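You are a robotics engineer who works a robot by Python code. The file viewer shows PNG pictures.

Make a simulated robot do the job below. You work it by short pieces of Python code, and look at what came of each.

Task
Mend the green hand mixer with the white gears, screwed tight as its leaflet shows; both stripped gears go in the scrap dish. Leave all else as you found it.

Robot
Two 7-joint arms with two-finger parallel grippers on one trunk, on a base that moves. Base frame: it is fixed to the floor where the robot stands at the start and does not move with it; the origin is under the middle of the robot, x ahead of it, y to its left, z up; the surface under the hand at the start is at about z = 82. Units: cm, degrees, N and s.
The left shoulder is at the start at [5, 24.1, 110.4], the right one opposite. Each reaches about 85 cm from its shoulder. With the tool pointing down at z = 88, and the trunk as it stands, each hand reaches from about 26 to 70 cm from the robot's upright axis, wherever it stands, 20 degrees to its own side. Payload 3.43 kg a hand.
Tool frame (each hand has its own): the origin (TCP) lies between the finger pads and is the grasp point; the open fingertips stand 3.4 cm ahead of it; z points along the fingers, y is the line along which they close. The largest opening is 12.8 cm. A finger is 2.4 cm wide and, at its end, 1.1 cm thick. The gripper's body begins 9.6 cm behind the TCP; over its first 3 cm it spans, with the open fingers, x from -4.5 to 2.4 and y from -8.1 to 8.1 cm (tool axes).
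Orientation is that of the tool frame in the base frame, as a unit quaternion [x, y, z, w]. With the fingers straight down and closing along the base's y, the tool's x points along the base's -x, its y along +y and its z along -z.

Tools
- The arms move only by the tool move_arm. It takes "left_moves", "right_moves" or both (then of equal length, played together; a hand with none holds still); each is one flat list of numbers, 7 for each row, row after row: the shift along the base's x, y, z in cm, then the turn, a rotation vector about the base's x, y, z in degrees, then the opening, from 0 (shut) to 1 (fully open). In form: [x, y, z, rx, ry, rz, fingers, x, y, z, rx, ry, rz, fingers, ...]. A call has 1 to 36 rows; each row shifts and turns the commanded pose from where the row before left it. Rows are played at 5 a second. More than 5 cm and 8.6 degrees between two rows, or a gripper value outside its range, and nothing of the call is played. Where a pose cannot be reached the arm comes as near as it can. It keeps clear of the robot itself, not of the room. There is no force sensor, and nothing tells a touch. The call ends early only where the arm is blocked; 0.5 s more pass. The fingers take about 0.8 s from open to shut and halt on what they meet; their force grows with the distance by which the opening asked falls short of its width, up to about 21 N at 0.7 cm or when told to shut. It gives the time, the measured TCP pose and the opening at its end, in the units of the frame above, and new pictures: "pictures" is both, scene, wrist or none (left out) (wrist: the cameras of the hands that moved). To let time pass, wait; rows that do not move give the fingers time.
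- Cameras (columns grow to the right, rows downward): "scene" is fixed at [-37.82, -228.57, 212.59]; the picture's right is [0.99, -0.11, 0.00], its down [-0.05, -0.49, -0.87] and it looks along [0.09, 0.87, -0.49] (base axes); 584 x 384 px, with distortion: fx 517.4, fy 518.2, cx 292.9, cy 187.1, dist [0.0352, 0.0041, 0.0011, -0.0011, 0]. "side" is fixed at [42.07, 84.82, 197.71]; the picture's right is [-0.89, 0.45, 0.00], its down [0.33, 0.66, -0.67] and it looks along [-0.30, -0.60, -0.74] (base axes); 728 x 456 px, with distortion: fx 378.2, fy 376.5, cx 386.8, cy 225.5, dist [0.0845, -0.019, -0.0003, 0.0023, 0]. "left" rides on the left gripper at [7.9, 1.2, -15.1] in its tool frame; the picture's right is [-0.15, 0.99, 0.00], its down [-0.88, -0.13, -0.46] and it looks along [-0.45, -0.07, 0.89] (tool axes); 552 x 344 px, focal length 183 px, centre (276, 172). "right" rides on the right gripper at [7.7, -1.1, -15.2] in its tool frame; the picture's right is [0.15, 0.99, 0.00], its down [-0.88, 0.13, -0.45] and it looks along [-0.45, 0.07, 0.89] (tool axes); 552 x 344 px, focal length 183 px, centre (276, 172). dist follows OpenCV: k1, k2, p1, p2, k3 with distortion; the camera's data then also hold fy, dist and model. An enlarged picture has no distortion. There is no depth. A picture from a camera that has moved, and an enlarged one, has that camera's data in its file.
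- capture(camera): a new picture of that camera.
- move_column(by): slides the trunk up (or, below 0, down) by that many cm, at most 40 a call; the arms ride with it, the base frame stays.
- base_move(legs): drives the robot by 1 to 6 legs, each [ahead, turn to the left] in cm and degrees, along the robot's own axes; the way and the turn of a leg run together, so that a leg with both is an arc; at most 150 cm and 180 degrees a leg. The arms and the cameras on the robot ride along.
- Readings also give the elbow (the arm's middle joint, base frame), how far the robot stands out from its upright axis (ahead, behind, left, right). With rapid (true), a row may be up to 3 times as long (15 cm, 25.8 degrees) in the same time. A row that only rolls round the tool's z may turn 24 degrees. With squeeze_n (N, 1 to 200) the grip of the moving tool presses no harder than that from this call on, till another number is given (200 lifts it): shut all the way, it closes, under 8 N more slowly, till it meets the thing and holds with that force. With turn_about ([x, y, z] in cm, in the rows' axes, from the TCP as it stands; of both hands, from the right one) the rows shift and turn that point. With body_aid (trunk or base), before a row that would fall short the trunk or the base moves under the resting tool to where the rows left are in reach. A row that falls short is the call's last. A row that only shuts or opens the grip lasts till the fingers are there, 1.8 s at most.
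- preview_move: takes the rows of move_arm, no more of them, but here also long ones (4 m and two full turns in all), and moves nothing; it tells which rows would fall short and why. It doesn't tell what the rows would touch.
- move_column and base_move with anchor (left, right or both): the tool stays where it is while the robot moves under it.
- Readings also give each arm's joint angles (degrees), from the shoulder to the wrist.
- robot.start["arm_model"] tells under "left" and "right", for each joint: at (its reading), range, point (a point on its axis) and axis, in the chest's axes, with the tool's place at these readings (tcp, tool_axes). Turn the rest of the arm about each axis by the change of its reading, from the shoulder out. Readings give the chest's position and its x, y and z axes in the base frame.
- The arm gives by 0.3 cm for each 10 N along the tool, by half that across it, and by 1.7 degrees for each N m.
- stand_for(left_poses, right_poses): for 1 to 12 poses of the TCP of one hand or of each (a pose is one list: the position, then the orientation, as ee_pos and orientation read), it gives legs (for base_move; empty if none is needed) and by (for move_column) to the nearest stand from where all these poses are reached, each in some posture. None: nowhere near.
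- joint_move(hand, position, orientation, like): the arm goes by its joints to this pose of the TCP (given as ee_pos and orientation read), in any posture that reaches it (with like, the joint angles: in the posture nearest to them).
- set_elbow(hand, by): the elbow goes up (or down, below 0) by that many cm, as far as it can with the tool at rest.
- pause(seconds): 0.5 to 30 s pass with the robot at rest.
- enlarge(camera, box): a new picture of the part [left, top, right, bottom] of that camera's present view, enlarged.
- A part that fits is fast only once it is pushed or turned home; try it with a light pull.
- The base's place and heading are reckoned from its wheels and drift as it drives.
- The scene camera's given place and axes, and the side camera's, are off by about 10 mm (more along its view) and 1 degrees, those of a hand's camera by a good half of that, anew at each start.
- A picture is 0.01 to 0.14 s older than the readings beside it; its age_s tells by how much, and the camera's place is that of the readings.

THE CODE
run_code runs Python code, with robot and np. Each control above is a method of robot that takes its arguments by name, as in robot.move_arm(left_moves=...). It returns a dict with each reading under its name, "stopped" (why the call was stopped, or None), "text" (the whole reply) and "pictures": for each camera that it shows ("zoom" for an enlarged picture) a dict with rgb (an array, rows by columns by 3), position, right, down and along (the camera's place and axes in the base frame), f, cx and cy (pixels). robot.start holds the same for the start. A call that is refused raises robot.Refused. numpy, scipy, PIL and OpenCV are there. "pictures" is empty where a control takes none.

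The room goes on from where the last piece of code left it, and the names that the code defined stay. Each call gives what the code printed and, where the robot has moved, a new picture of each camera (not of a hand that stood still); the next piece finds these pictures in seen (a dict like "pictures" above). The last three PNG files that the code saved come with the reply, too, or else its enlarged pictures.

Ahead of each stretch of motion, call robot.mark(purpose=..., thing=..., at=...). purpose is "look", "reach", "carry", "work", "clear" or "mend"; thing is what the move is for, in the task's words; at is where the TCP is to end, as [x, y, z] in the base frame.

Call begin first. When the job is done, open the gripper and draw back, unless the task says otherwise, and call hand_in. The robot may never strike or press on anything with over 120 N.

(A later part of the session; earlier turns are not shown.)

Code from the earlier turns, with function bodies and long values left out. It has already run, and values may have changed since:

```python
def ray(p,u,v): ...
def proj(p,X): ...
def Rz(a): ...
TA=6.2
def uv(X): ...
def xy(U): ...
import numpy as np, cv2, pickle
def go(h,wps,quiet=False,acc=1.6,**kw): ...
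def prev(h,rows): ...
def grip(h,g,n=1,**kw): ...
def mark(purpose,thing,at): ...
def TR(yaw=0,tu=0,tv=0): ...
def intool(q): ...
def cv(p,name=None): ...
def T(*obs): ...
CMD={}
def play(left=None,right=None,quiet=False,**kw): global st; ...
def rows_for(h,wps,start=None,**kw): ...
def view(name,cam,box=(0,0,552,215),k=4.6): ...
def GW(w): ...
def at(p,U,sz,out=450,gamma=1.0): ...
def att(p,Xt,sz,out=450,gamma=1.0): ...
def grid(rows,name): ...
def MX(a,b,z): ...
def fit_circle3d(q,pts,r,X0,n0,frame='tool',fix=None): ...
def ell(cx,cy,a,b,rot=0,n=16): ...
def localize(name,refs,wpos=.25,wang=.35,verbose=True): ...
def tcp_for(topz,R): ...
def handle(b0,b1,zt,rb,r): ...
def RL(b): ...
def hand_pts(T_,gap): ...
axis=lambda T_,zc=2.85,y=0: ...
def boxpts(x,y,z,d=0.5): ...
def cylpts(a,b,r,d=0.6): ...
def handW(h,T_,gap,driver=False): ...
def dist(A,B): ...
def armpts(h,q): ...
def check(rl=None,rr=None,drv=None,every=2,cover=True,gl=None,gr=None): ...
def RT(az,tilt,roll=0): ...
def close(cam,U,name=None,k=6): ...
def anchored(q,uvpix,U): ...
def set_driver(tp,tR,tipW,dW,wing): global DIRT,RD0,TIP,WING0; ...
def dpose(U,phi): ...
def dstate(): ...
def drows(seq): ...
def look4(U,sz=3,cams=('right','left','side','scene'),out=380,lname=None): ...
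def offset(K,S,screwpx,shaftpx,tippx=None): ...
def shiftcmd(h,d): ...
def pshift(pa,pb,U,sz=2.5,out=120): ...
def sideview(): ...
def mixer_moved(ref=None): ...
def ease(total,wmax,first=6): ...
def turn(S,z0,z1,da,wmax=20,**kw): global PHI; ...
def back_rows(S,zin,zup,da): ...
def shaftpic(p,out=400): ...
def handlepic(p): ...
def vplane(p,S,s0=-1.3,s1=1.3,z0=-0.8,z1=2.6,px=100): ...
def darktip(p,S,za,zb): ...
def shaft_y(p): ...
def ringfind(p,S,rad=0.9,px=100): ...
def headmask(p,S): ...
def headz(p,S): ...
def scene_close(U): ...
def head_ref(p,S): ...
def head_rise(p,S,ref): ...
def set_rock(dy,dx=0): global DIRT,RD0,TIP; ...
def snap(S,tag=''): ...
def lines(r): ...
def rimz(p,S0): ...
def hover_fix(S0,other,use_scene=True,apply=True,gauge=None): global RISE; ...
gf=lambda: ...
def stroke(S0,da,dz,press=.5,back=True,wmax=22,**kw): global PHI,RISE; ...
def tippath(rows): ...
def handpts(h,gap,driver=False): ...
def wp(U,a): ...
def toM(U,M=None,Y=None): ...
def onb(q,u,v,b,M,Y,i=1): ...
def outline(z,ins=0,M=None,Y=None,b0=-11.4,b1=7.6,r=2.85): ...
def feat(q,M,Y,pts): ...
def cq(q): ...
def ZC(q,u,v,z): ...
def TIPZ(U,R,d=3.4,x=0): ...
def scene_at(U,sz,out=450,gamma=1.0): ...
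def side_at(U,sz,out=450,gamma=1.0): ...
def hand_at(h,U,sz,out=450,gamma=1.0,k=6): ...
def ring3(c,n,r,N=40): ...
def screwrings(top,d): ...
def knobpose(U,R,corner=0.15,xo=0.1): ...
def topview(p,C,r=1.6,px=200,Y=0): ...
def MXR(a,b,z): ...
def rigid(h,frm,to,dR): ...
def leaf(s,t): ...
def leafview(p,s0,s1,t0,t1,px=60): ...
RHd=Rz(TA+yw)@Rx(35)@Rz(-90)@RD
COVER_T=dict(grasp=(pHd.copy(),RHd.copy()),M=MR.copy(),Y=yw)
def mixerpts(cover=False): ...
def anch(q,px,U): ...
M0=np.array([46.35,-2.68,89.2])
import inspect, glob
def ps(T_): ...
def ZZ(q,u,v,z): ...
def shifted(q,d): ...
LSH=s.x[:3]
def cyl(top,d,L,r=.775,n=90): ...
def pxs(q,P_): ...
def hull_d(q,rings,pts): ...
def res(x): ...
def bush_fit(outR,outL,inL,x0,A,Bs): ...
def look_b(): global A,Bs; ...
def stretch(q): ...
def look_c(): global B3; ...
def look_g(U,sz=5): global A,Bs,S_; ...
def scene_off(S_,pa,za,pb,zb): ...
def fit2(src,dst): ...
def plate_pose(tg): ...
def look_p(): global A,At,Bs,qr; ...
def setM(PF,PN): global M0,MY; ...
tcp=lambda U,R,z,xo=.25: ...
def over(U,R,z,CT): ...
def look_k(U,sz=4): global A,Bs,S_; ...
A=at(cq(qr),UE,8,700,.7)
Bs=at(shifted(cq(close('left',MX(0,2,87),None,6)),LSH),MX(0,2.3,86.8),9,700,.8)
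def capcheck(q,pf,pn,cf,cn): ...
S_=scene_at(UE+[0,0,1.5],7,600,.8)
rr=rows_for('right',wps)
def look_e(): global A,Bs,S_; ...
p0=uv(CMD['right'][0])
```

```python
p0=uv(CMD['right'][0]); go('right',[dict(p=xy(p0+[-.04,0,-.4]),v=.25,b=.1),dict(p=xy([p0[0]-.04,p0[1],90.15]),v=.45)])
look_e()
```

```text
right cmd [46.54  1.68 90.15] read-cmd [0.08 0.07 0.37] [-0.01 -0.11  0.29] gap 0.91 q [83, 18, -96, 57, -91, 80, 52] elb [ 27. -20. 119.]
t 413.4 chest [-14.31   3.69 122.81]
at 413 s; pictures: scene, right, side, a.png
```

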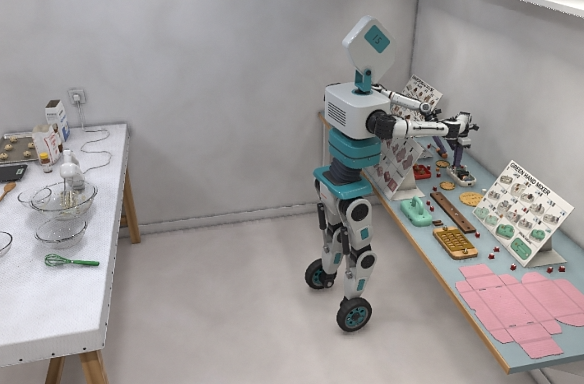

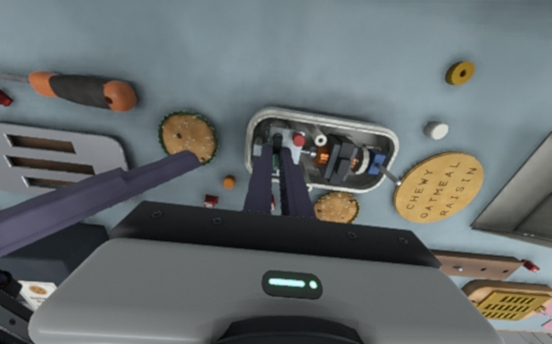

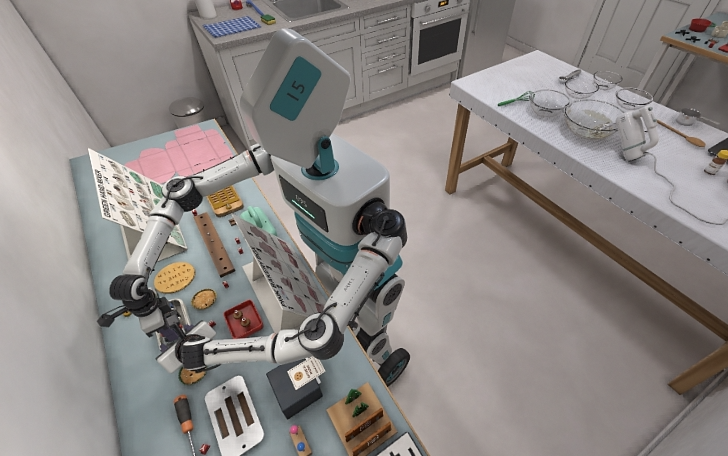

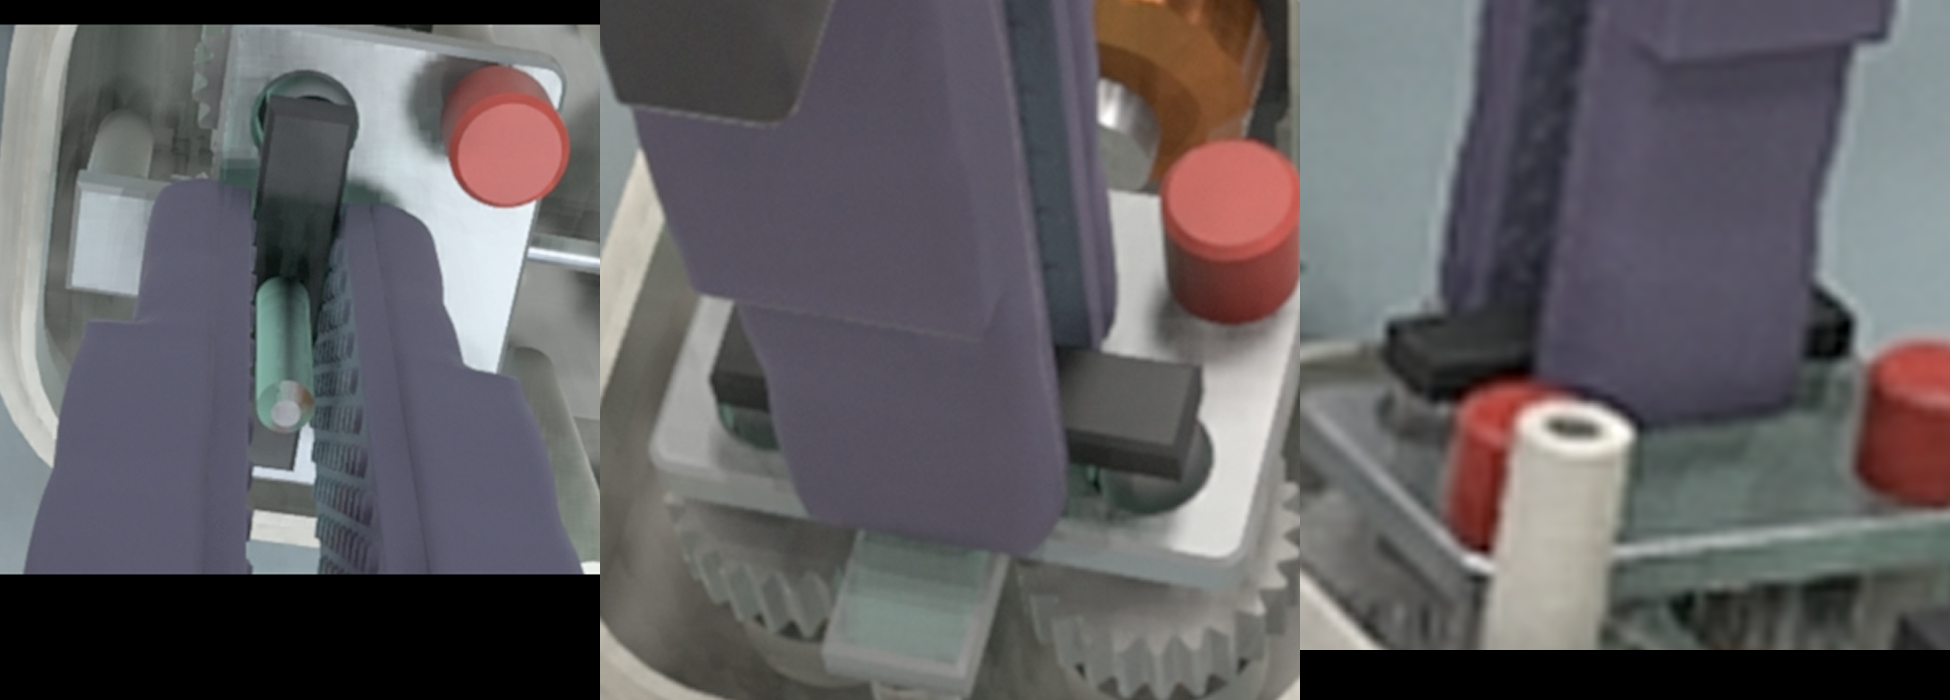

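```python
mark('clear','black ejector',xy([46.5,0.5,95.5]))
play(right=[np.r_[0,0,.35,0,0,0,0],np.r_[0,0,0,0,0,0,GW(1.9)]],quiet=True)
p0=uv(CMD['right'][0])
wps=[dict(p=xy(p0+[0,0,4.4]),v=1.8,b=.6),dict(p=xy([44.5,-3.0,96.2]),R=TR(-172),v=3)]
rr=rows_for('right',wps); check(None,rr,every=2,cover=False); play(right=rr)
VW=view('fin_r','right',(190,60,410,215),4.6)
grid([[at(cq(VW),MX(0,-2,86),22,1000,.85),scene_at(MX(0,-2,86.5),17,900,.9)]],'/workdir/a.png')
```

```text
0 L [44.  9. 96.] R [47.  2. 91.] L-R 2.9 leaflets 9.1 7.8 mixer 7.3 2.3 q7 123 53
2 L [44.  9. 96.] R [47.  2. 95.] L-R 3.0 leaflets 9.1 8.9 mixer 7.3 3.5 q7 123 54
4 L [44.  9. 96.] R [45. -2. 96.] L-R 5.1 leaflets 9.1 10.6 mixer 7.3 4.0 q7 123 49
5 L [44.  9. 96.] R [44. -3. 96.] L-R 5.8 leaflets 9.1 11.0 mixer 7.3 4.2 q7 123 48
right cmd [44.5 -3.  96.2] read-cmd [ 0.15 -0.06 -0.02] [-0.01  0.34  0.28] gap 1.91 q [91, 30, -97, 73, -87, 85, 47] elb [ 26. -26. 123.]
t 416.0 chest [-14.04   3.72 122.38]
at 416 s; pictures: scene, right, side, a.png
```

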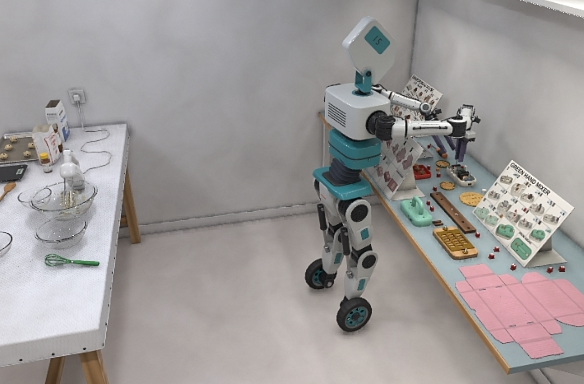

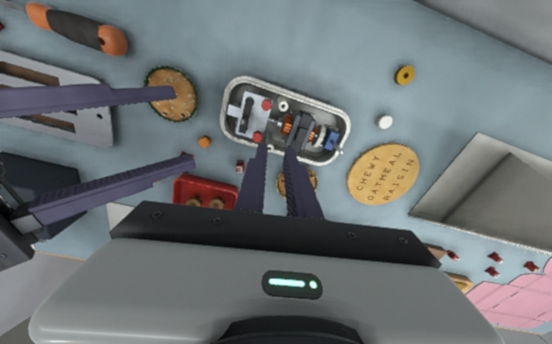

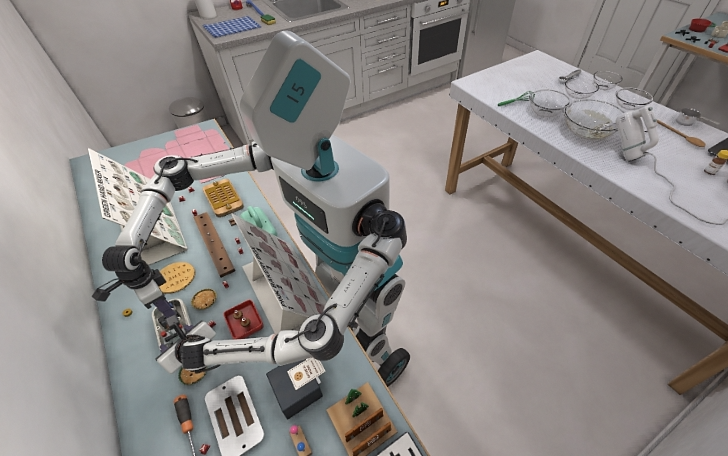

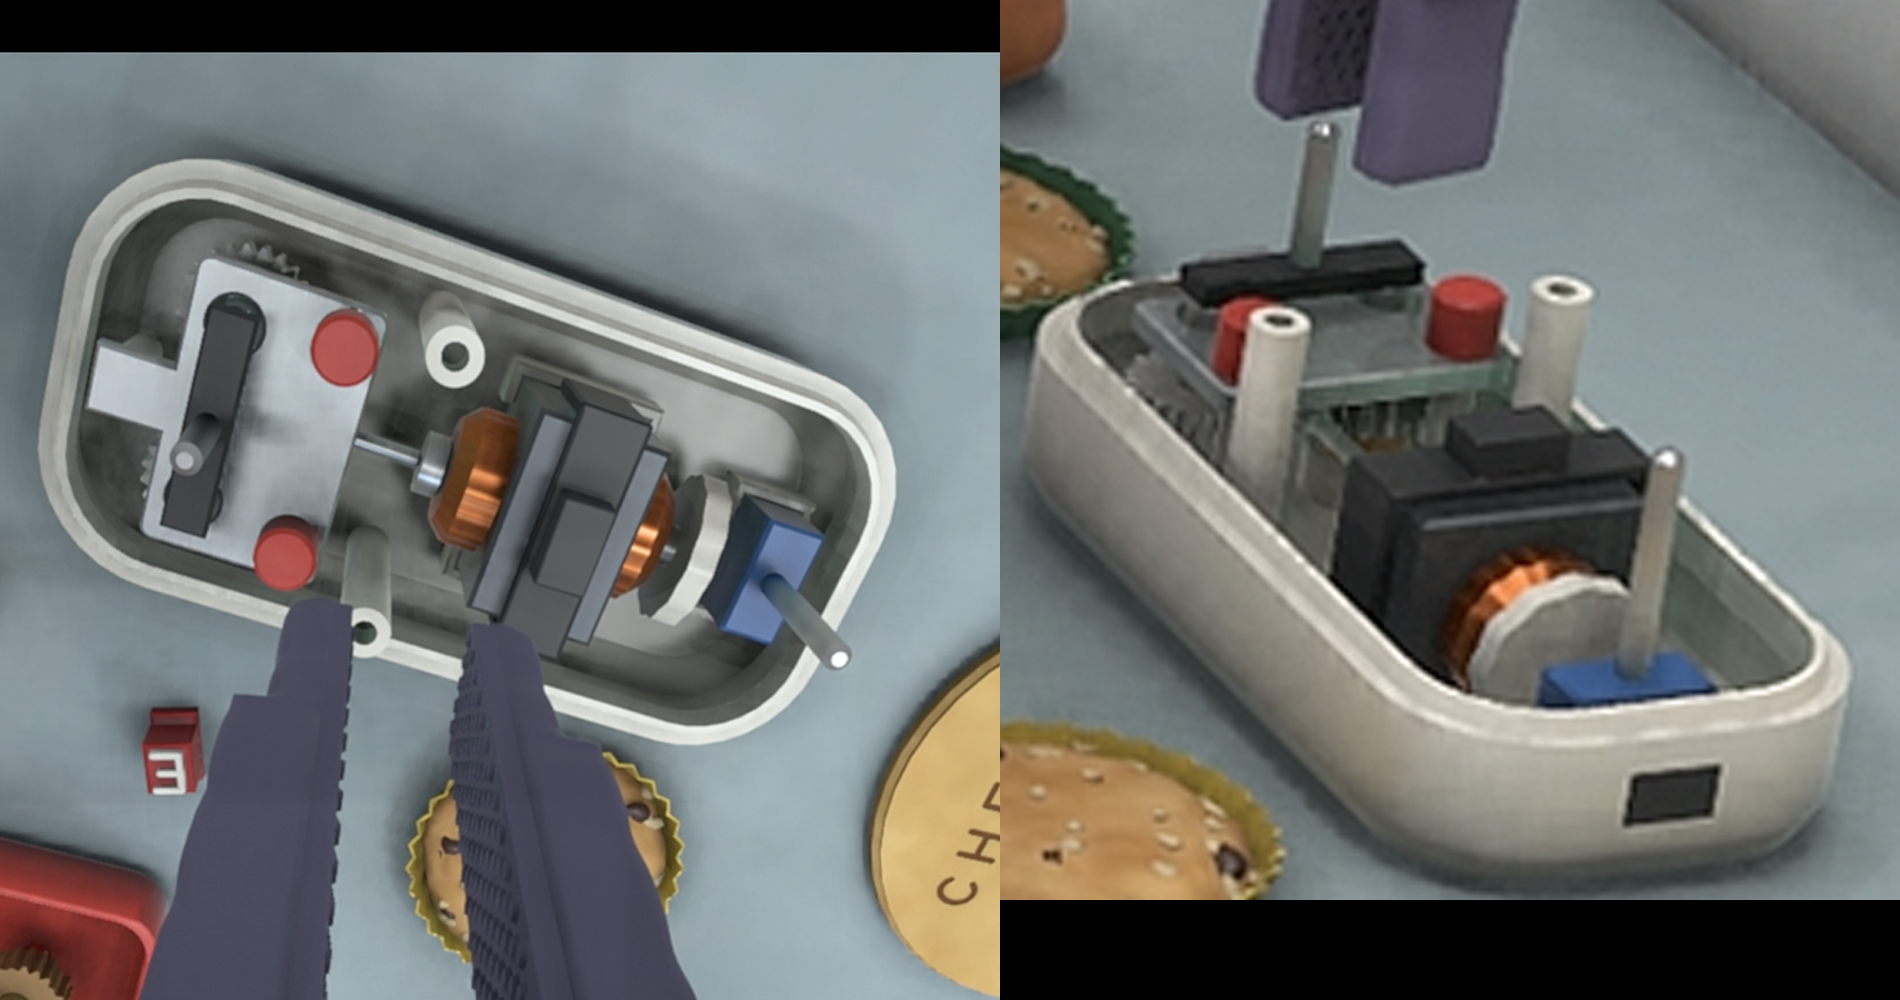

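```python
A=at(cq(VW),MX(0,-2,86),22,1000,.85); S_=scene_at(MX(0,-2,86.5),17,900,.9)
PF=ZZ(A,455,356,88.49); PN=ZZ(A,364,633,88.49); setM(PF,PN); print(np.linalg.norm(PF-PN))
for z in (89.9,90.2,90.5): print(z,'rod',toM(ZZ(A,185,459,z)).round(2),'switch',toM(ZZ(A,839,659,z)).round(2))
for z in (85.0,85.3,85.6): print(z,'switch box',np.array([toM(ZZ(A,*p_,z))[:2] for p_ in [(772,523),(822,540),(771,644),(719,626)]]).round(2).tolist())
print('caps',toM(ZZ(A,344,351,87.75)).round(2),toM(ZZ(A,286,557,87.75)).round(2))
# scene camera tied to the posts
Sa=anch(S_,(563,289),PF)
print('near post check',np.array(proj(cv(Sa),xy(PN))).round(0),'(279,321)')
print('rod',toM(T((A,185,459),(Sa,325,128))),'switch',toM(T((A,839,659),(Sa,668,455))))
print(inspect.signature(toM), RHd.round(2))
```

```text
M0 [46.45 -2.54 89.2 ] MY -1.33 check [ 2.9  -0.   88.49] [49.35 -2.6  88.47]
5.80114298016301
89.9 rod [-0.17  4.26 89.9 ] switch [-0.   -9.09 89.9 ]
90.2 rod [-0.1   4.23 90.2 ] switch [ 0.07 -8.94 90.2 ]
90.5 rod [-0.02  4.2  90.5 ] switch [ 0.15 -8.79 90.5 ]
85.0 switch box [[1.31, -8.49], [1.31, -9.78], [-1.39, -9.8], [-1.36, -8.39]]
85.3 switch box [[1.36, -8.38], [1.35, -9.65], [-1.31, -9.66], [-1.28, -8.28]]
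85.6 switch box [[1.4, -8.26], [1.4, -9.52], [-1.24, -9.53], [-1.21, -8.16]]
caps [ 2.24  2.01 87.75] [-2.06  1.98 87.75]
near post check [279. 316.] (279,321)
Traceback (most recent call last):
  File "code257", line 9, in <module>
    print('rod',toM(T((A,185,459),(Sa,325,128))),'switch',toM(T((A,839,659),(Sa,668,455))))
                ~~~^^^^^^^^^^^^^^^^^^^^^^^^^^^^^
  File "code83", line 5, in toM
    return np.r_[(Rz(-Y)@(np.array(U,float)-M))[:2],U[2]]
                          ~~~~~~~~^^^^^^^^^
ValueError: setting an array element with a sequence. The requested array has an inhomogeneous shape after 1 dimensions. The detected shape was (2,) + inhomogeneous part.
at 416 s; pictures: 2076_zoom.png
```

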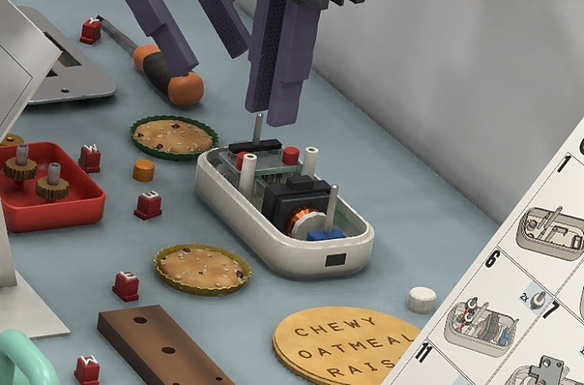

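```python
r1=T((A,185,459),(Sa,325,128)); r2=T((A,839,659),(Sa,668,455)); print(r1,r2)
print('rod',toM(r1[0]),'switch',toM(r2[0]))
pc,RCV=COVER_T['park']; UC_=uv(pc)
zc=Rz(-TA)@RCV[:,2]
wps=[dict(p=xy([38,-14,98.5]),R=TR(-148,0,10),b=4),dict(p=xy([20,-33,99.5]),R=TR(-108,0,28),g=GW(4.6),b=4),dict(p=xy(UC_-5.5*zc),R=RCV,b=1.5),dict(p=xy(UC_-4.0*zc),v=1.5)]
rr=rows_for('right',wps); print(len(rr)); q=check(None,rr,every=2,cover=False); prev('right',rr); print(np.round(q['right']))
```

```text
(array([46.43,  1.7 , 90.13]), [0.003, 0.003]) (array([ 46.25, -11.64,  89.9 ]), [0.019, 0.019])
rod [-0.12  4.24 90.13] switch [ 0.01 -9.1  89.9 ]
15
0 L [44.  9. 96.] R [44. -4. 96.] L-R 6.8 leaflets 9.2 11.6 mixer 7.3 4.5 q7 124 46
2 L [44.  9. 96.] R [ 41. -10.  98.] L-R 11.9 leaflets 9.2 14.6 mixer 7.3 5.4 q7 124 33
4 L [44.  9. 96.] R [ 36. -16.  99.] L-R 18.1 leaflets 9.2 13.3 mixer 7.3 10.3 q7 124 14
6 L [44.  9. 96.] R [ 30. -22.  99.] L-R 26.4 leaflets 9.2 9.4 mixer 7.3 15.4 q7 124 -8
8 L [44.  9. 96.] R [ 25. -28.  99.] L-R 34.7 leaflets 9.2 11.4 mixer 7.3 21.9 q7 124 -37
10 L [44.  9. 96.] R [ 18. -33.  99.] L-R 41.1 leaflets 9.2 14.4 mixer 7.3 28.5 q7 124 -66
12 L [44.  9. 96.] R [ 11. -36.  97.] L-R 40.5 leaflets 9.2 16.5 mixer 7.3 34.5 q7 124 -92
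14 L [44.  9. 96.] R [  9. -35.  95.] L-R 40.2 leaflets 9.2 16.4 mixer 7.3 35.6 q7 124 -100
every row is in reach
[  96.  138. -108.  120.  -66.   85. -100.]
at 416 s; pictures: scene, side
```

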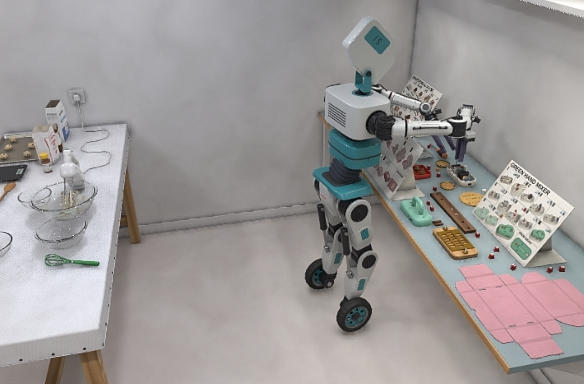

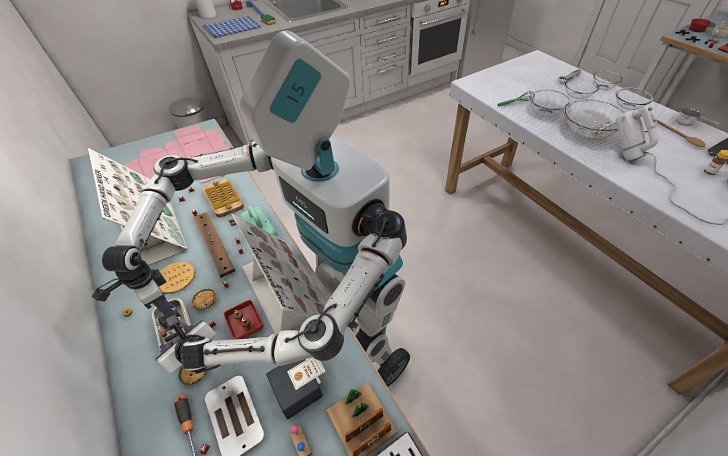

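```python
ROD=toM(r1[0]); SWS=toM(r2[0])
mark('reach','green cover',pc)
play(right=rr)
VC=view('cov_r','right',(180,20,380,215),4.6)
UCV=np.array([8.7,-31.5,86.5])
grid([[at(cq(VC),UCV,22,950,.9),scene_at(UCV+[0,0,2],20,800,.9)]],'/workdir/a.png')
```

```text
right cmd [  8.83 -35.49  94.75] read-cmd [-0.06 -0.22  0.04] [-0.03 -0.04 -0.  ] gap 4.6 q [92, 137, -106, 120, -63, 83, -100] elb [-20. -46. 121.]
t 419.5 chest [-14.08   3.8  121.68]
at 419 s; pictures: scene, right, side, a.png
```

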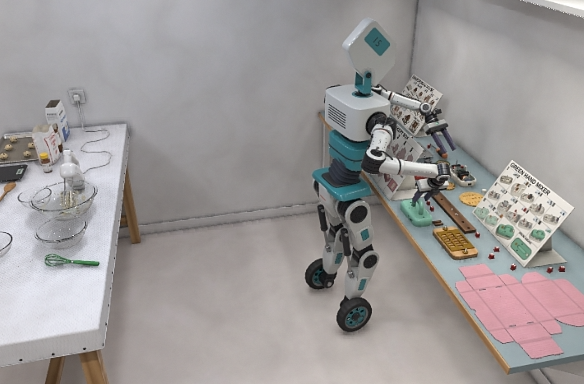

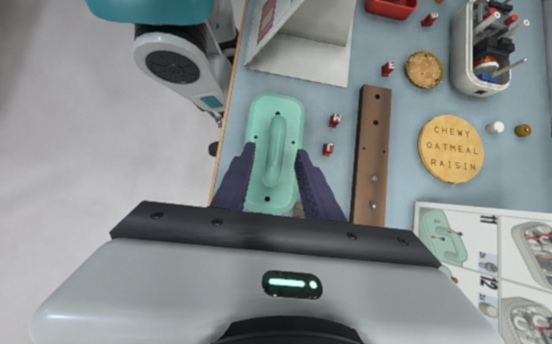

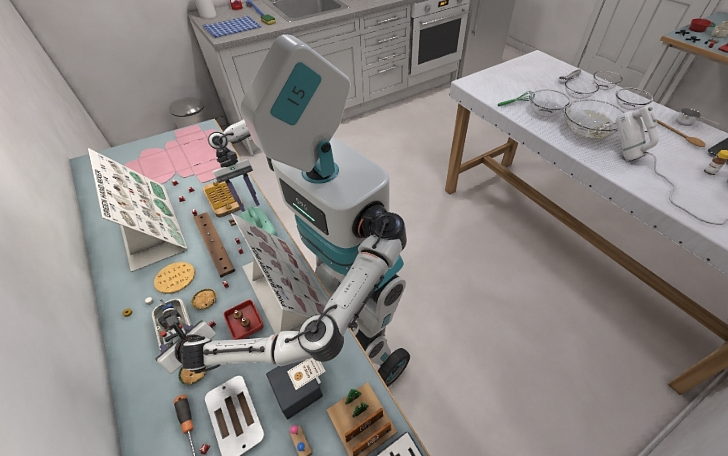

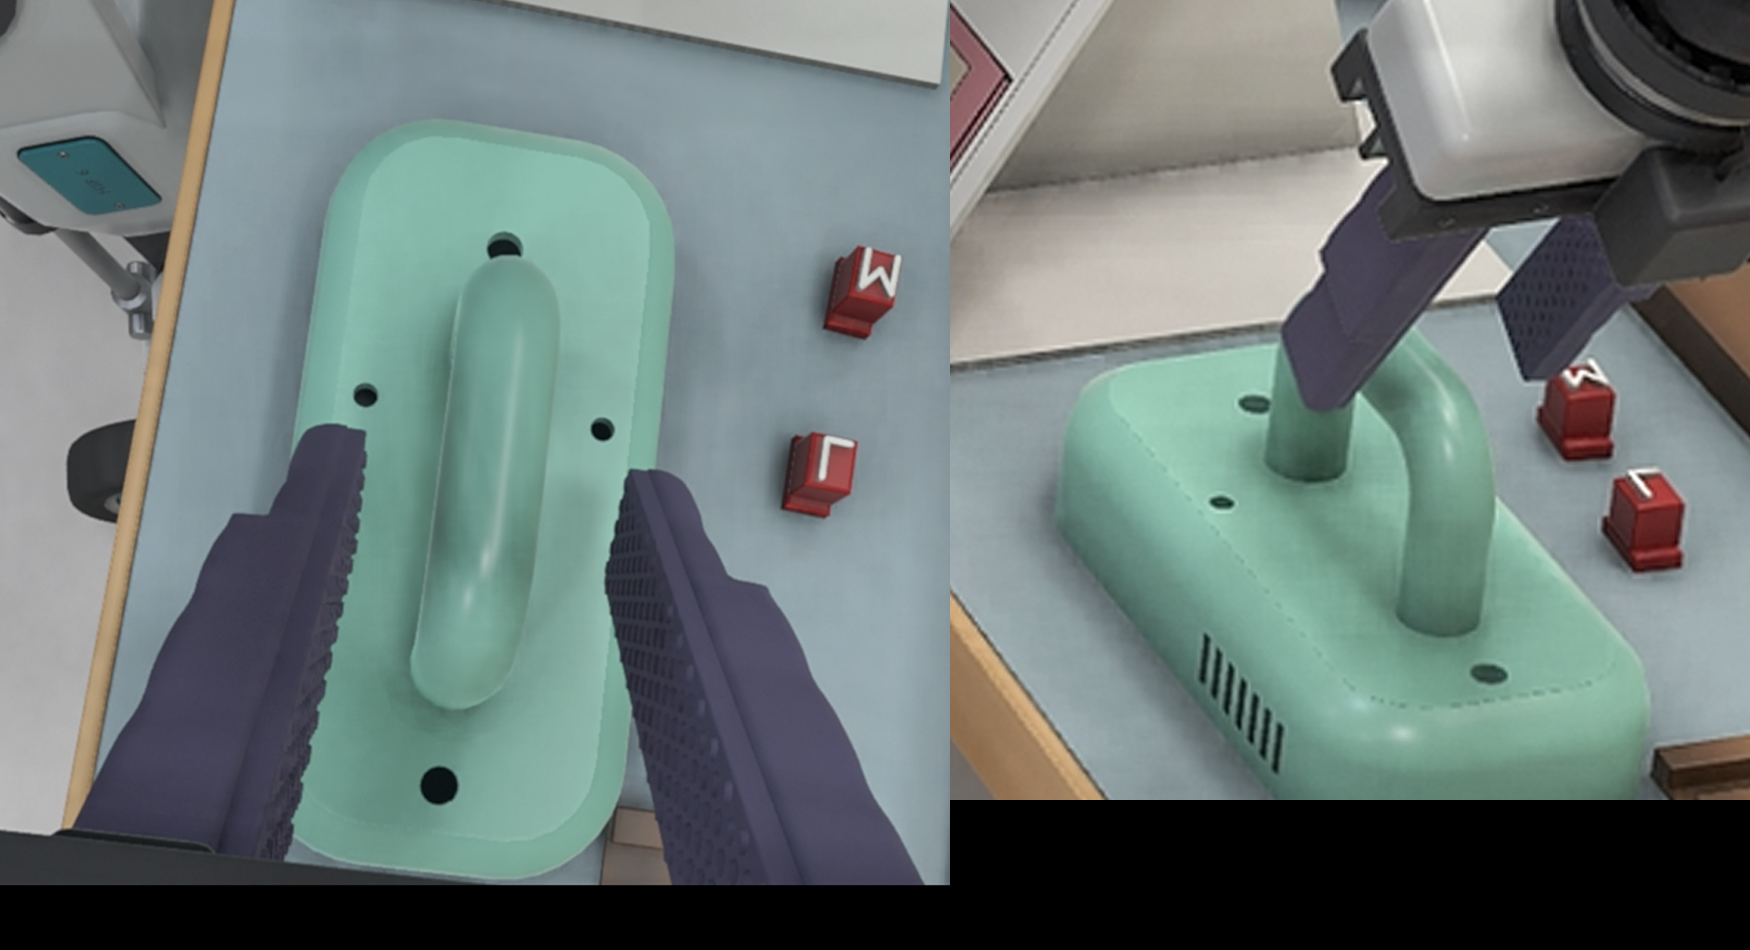

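```python
A=at(cq(VC),UCV,22,950,.9)
for z in (85.3,85.5,85.7):
    hs=np.array([ZZ(A,*p_,z) for p_ in [(602,429),(365,395),(505,249),(439,786)]]); print(z,hs[:,:2].round(2).tolist(),np.linalg.norm(hs[0]-hs[1]).round(3),np.linalg.norm(hs[2]-hs[3]).round(3),'yaw',np.degrees(np.arctan2(*(hs[0]-hs[1])[1::-1])).round(2),(np.degrees(np.arctan2(*(hs[2]-hs[3])[1::-1]))-90).round(2))
print('hole d',np.linalg.norm(ZZ(A,420,785,85.5)-ZZ(A,458,787,85.5)),np.linalg.norm(ZZ(A,487,248,85.5)-ZZ(A,523,251,85.5)),np.linalg.norm(ZZ(A,354,394,85.5)-ZZ(A,378,397,85.5)))
print('bar',ZZ(A,493,450,90.3),(Rz(-TA)@RCV).round(3))
```

```text
85.3 [[11.7, -29.54], [5.85, -29.65], [8.71, -25.36], [8.94, -38.68]] 5.851 13.328 yaw 1.09 1.0
85.5 [[11.67, -29.6], [5.86, -29.71], [8.7, -25.45], [8.93, -38.68]] 5.808 13.229 yaw 1.09 1.0
85.7 [[11.64, -29.67], [5.87, -29.78], [8.69, -25.55], [8.92, -38.68]] 5.765 13.131 yaw 1.09 1.0
hole d 0.8826847740797465 0.89632234809089 0.5768563682956248
bar [  8.8  -31.93  90.3 ] [[-0.01  1.   -0.01]
 [ 0.82  0.02  0.57]
 [ 0.57  0.   -0.82]]
at 419 s; pictures: none, as the robot has not moved
```

```python
go('right',[dict(p=xy([8.83,-33.05,91.5]),v=1.6)])
grip('right',0,squeeze_n=200)
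mark('carry','green cover onto the housing',xy([46.4,-5.9,95.0]))
go('right',[dict(p=xy([8.83,-33.05,92.8]),v=.7)])
VC2=view('cov_r2','right',(180,20,380,215),4.6)
At=att(VC2,[-2.2,0,4.5],19,950,.9)
grid([[At,scene_at(UCV+[0,0,2],20,800,.9)]],'/workdir/a.png')
```

```text
right cmd [  8.83 -33.05  91.5 ] read-cmd [ 0.13 -0.11 -0.19] [-0.11  0.04  0.02] gap 4.6 q [90, 134, -113, 123, -66, 74, -100] elb [-19. -46. 121.]
t 420.7 chest [-14.27   3.79 121.92] 
right cmd [  8.83 -33.05  91.5 ] read-cmd [ 0.14 -0.1  -0.15] [-0.12 -0.26 -0.08] gap 2.01 q [90, 135, -113, 123, -66, 74, -100] elb [-19. -46. 121.]
t 421.7 chest [-14.28   3.79 121.92] 
right cmd [  8.83 -33.05  92.8 ] read-cmd [0.03 0.06 0.  ] [-0.14 -0.08 -0.11] gap 2.01 q [88, 135, -110, 124, -64, 74, -99] elb [-20. -46. 122.]
t 422.5 chest [-14.2    3.82 121.81]
at 422 s; pictures: scene, right, side, a.png
```

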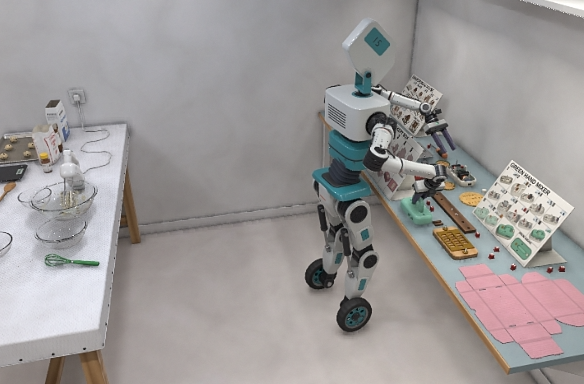

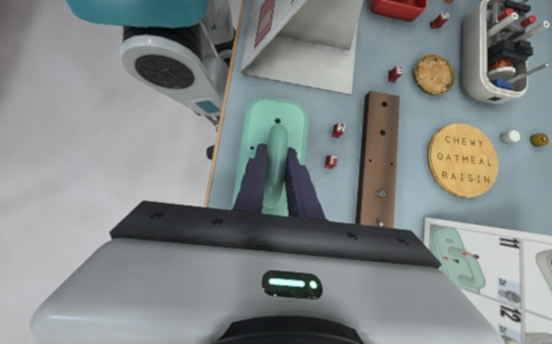

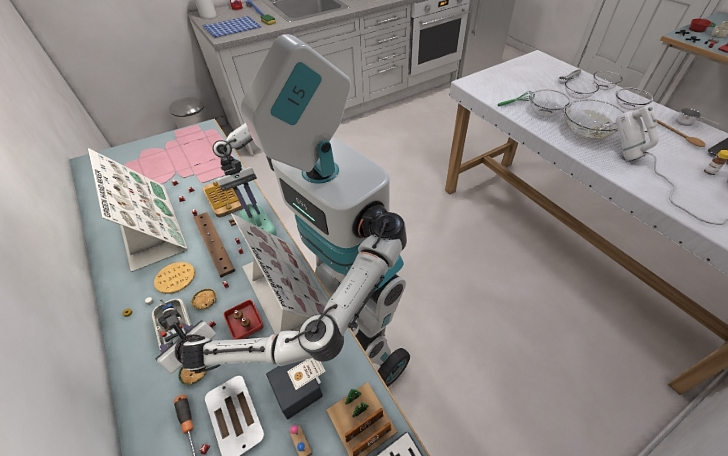

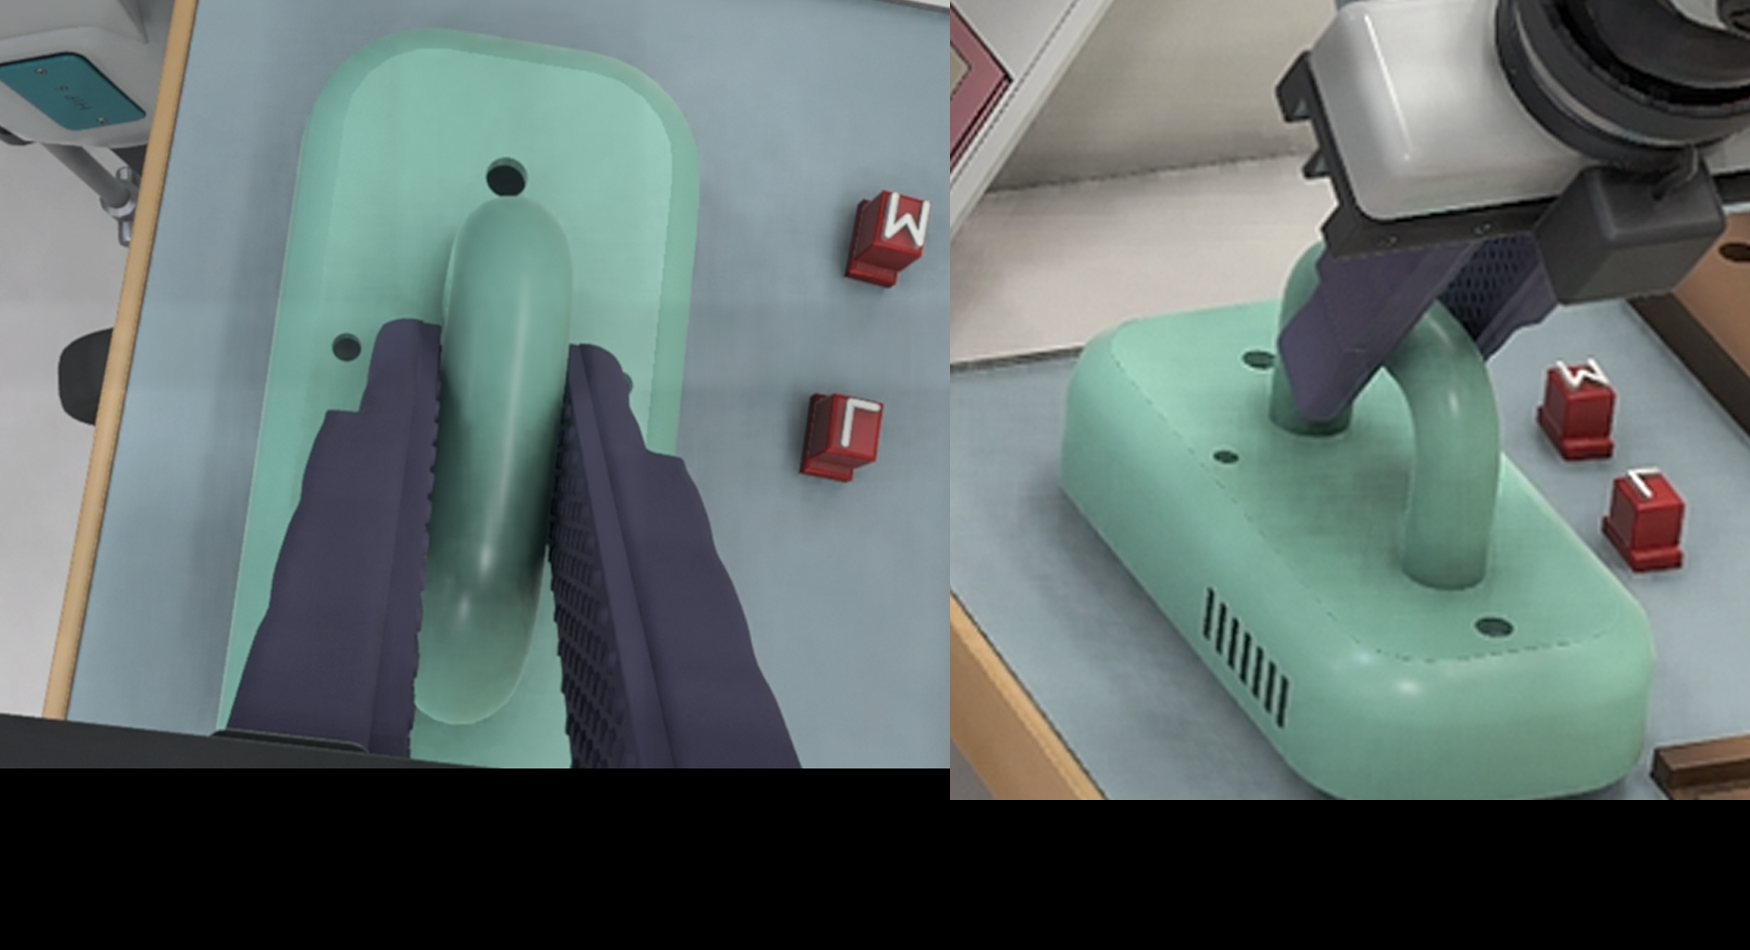

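```python
Ac=cq(dict(At,cmd=VC2['cmd'])) if 0 else None
pT,RT_=CMD['right']
def on_level(q,px,z):
    o,d=ray(intool(q),*px); o=pT+RT_@o; d=RT_@d; return uv(o+d*(z-o[2])/d[2])
for z in (86.8,87.0,87.2):
    e=on_level(At,(506,177),z); n=on_level(At,(346,347),z); print(z,e.round(2),n.round(2),np.linalg.norm(e-n).round(3),'(5.11 wanted)', 'far edge',on_level(At,(633,383),z).round(2))
e=on_level(At,(506,177),87.0); n=on_level(At,(346,347),87.0)
Yc=0.94   # the bar lies along the pads
mid=((e[:2]-(Rz(Yc)@[0,4.2,0])[:2])+(n[:2]-(Rz(Yc)@[-2.9,0,0])[:2]))/2; print('mid',mid, (e[:2]-(Rz(Yc)@[0,4.2,0])[:2]),(n[:2]-(Rz(Yc)@[-2.9,0,0])[:2]))
COVT=RT_.T@(xy(np.r_[mid,87.0])-pT); RCV0=RT_
def cover_pose(U,yaw):
    R=Rz(yaw-Yc)@RCV0; return xy(U)-R@COVT,R
MT=M0[:2]+np.array([.1,-.03])*0; YT=-1.0
P1,R1=cover_pose(np.r_[MT,95.2],YT); P2,_=cover_pose(np.r_[MT,91.0],YT); print(uv(P1),uv(P2))
p0=uv(pT)
wps=[dict(p=xy(p0+[1.5,0,6.5]),v=3.2,b=2.5),dict(p=xy([24,-29,101.6]),b=5),dict(p=P1+Rz(TA)@np.array([-3,-3,.3]),R=R1,b=2),dict(p=P1,v=2)]
rr=rows_for('right',wps); pl,Rl=CMD['left']; rl=rows_for('left',[dict(p=pl-2.5*Rl[:,2]+[0,0,-.8],v=.6)])
print(len(rr),len(rl)); check(rl,rr,every=2,cover=False,gr=2); prev('right',rr)
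CP=boxpts((-4.5,4.5),(-11.4,7.6),(-3.8,0),.5)
LH=handW('left',(pl-2.5*Rl[:,2]+[0,0,-.8],Rl),6.0)
print('cover-left',[dist(CP@Rz(YT).T+np.r_[MT,z],LH) for z in (95.5,93,91,89)])
```

```text
86.8 [  8.65 -25.53  86.8 ] [  5.82 -29.82  86.8 ] 5.137 (5.11 wanted) far edge [ 11.97 -29.63  86.8 ]
87.0 [  8.64 -25.62  87.  ] [  5.84 -29.87  87.  ] 5.094 (5.11 wanted) far edge [ 11.93 -29.68  87.  ]
87.2 [  8.63 -25.71  87.2 ] [  5.85 -29.92  87.2 ] 5.05 (5.11 wanted) far edge [ 11.89 -29.73  87.2 ]
mid [  8.72 -29.82] [  8.71 -29.82] [  8.74 -29.83]
[ 46.45  -5.76 101.  ] [46.45 -5.76 96.8 ]
16 4
0 L [44. 10. 96.] R [  9. -33.  94.] L-R 40.4 leaflets 9.4 13.9 mixer 7.6 35.2 q7 125 -99
2 L [43. 11. 96.] R [ 11. -33.  99.] L-R 40.6 leaflets 10.0 13.6 mixer 8.3 34.7 q7 125 -92
4 L [43. 11. 96.] R [ 18. -31. 101.] L-R 39.9 leaflets 10.3 12.4 mixer 8.6 28.6 q7 125 -82
6 L [43. 11. 96.] R [ 25. -27. 102.] L-R 33.8 leaflets 10.3 13.1 mixer 8.6 22.5 q7 125 -74
8 L [43. 11. 96.] R [ 31. -22. 101.] L-R 26.6 leaflets 10.3 11.9 mixer 8.6 16.6 q7 125 -66
10 L [43. 11. 96.] R [ 37. -16. 101.] L-R 19.9 leaflets 10.3 12.8 mixer 8.6 11.0 q7 125 -59
12 L [43. 11. 96.] R [ 42. -10. 101.] L-R 14.2 leaflets 10.3 14.2 mixer 8.6 8.3 q7 125 -56
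14 L [43. 11. 96.] R [ 46.  -7. 101.] L-R 11.3 leaflets 10.3 14.5 mixer 8.6 9.4 q7 125 -57
15 L [43. 11. 96.] R [ 46.  -6. 101.] L-R 10.8 leaflets 10.3 14.0 mixer 8.6 9.1 q7 125 -57
every row is in reach
cover-left [1.9, 2.8, 4.0, 5.4]
at 422 s; pictures: scene, side
```

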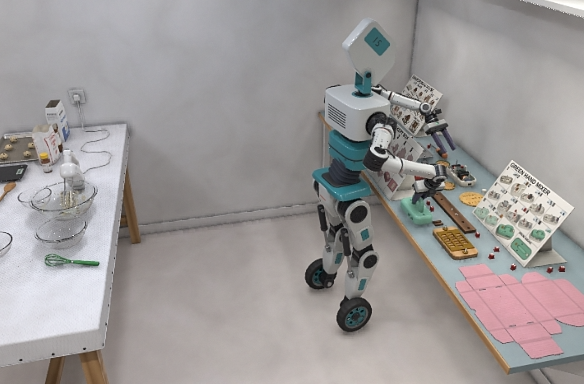

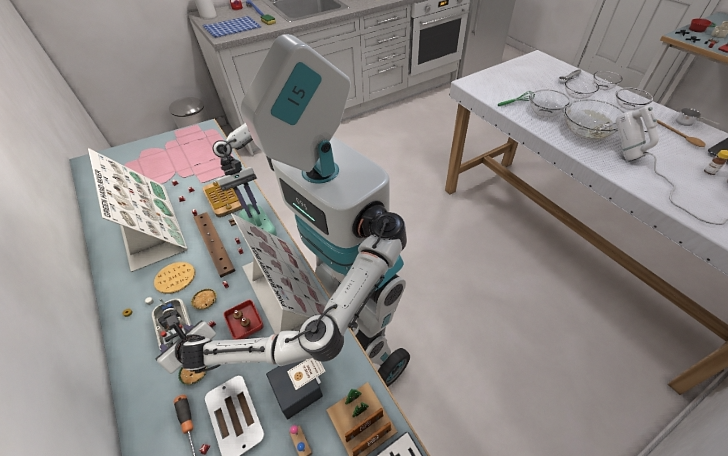

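```python
play(left=rl,right=rr)
def cov_pts(U,yaw,z):
    t=np.linspace(0,2*np.pi,200); out=[]
    for cx,cy,a0 in ((2,5.1,0),(-2,5.1,90),(-2,-8.9,180),(2,-8.9,270)):
        a=np.radians(a0+np.linspace(0,90,12)); out+=list(np.c_[cx+2.5*np.cos(a),cy+2.5*np.sin(a),0*a])
    return np.array(out)@Rz(yaw).T+np.r_[U[:2],z]
VL=view('cv_l','left',(180,40,400,215),4.6)
Bs=at(cq(VL),MX(0,4,88.5),16,700,.85); S_=scene_at(MX(0,-2,89),21,700,.9); C_=side_at(MX(0,-2,90),22,600,.9)
grid([[Bs,S_,C_]],'/workdir/a.png')
```

```text
left cmd [43.27 11.25 96.37] read-cmd [-0.01  0.08  0.02] [ 0.16  0.14 -0.01] gap 6.03 q [80, 21, -95, 68, 125, -42, 123] elb [ 12.  44. 118.]
right cmd [ 46.45  -5.76 101.  ] read-cmd [-0.1   0.1  -0.15] [-0.16  0.02 -0.09] gap 2.01 q [86, 50, -89, 77, -63, 66, -57] elb [ 22. -37. 121.]
t 426.1 chest [-14.11   3.63 122.76]
at 426 s; pictures: scene, right, left, side, a.png
```

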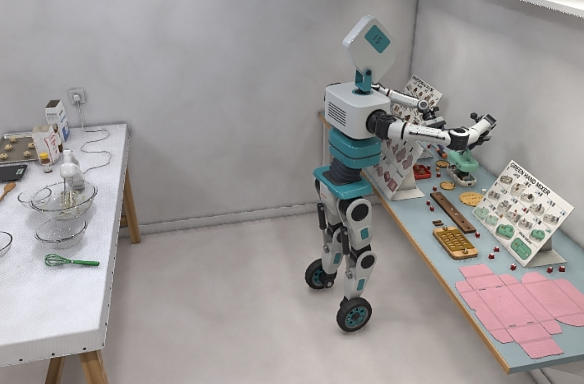

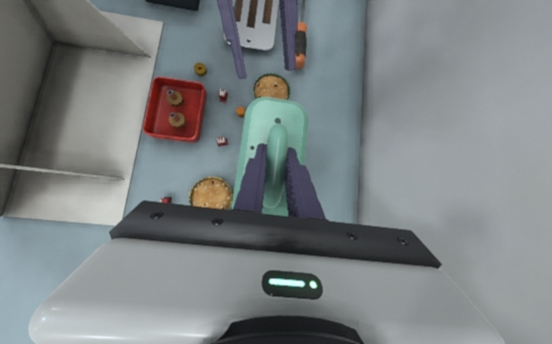

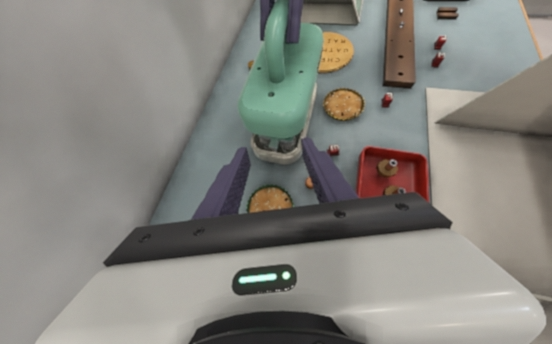

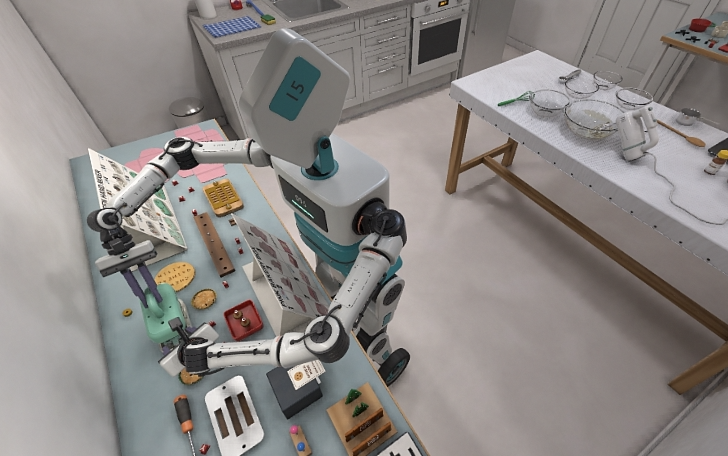

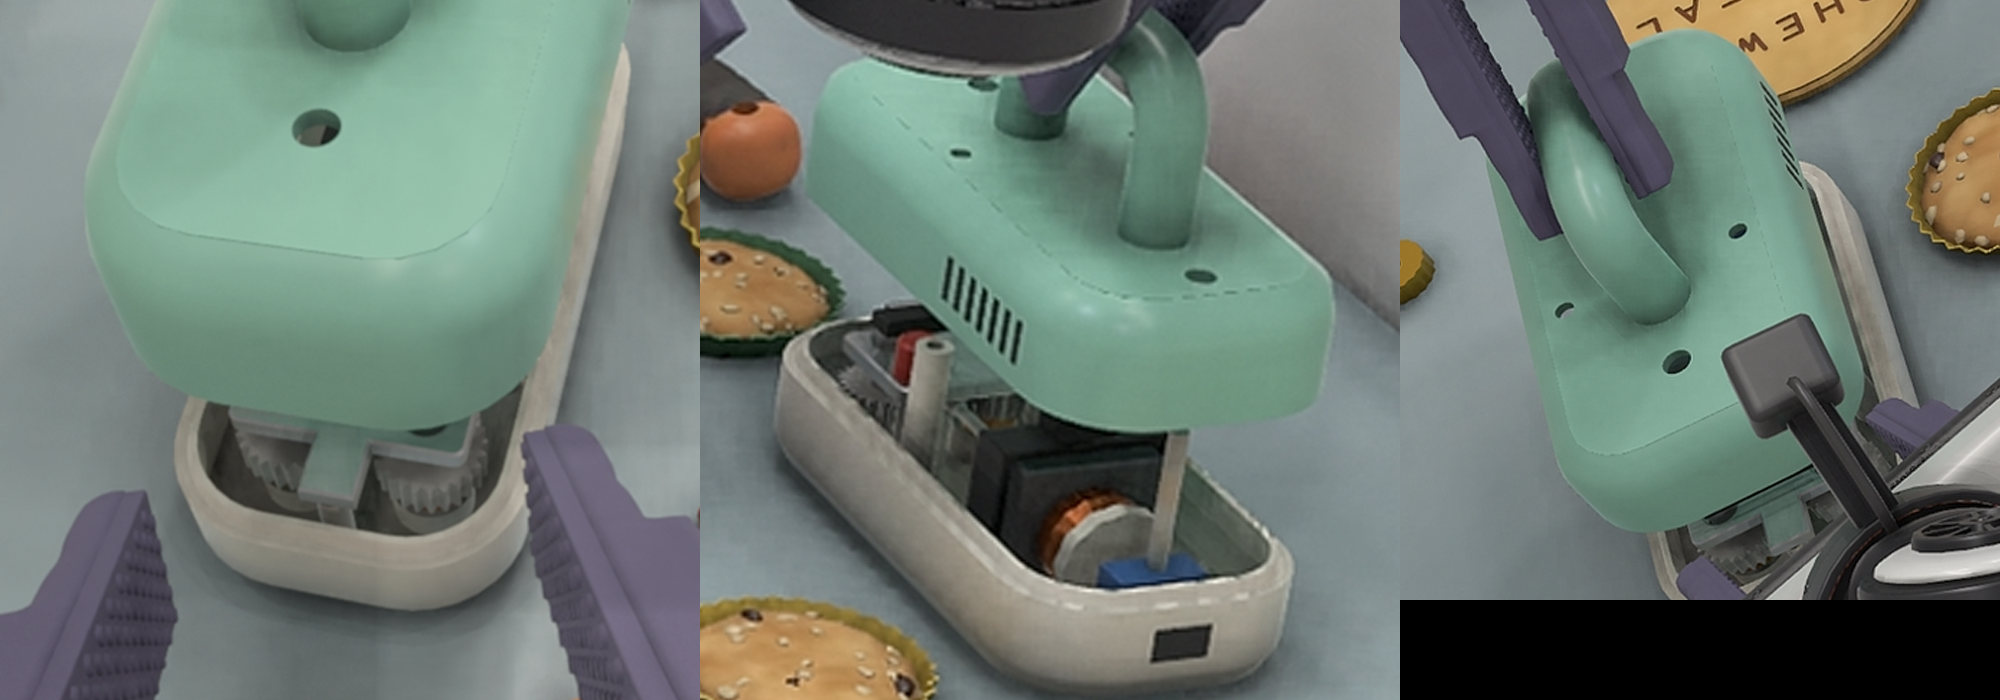

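```python
print('switch',scene_off(S_,(500,276),95.05,(477,445),89.3)[1:],'near post',scene_off(S_,(261,153),95.05,(235,345),88.47)[1:])
print('left: ej hole',toM(ZZ(Bs,317,128,95.05)).round(2),'tab post',toM(ZZ(Bs,336,505,85.87)).round(2),'tab end',toM(ZZ(Bs,326,487,86.35)).round(2))
p0=uv(CMD['right'][0])
go('right',[dict(p=xy(p0+[.05,-.05,-3.9]),v=1.1)])
def look_cv(z):
    global A,Bs,S_,C_
    U=MX(-.8,2.5,z); A=at(cq(close('right',U,None,6)),U,7,600,.7)
    U=MX(0,5,z-2); Bs=at(cq(close('left',U,None,4.2)),U,12,700,.85); S_=scene_at(MX(0,-2,z-2),19,700,.9)
    grid([[A,Bs,S_]],'/workdir/a.png')
look_cv(91.2)
```

```text
switch (np.float64(-0.23635440676071992), np.float64(-0.5437411361160633)) near post (np.float64(-0.19648671484665073), np.float64(-0.41634655358029077))
left: ej hole [-0.12  3.92 95.05] tab post [-0.05  6.6  85.87] tab end [ 0.18  6.42 86.35]
right cmd [46.5  -5.81 97.1 ] read-cmd [-0.05  0.   -0.04] [-0.16  0.02 -0.09] gap 2.01 q [85, 50, -93, 75, -62, 62, -60] elb [ 22. -36. 121.]
t 427.4 chest [-14.2    3.7  122.43]
at 427 s; pictures: scene, right, side, a.png
```

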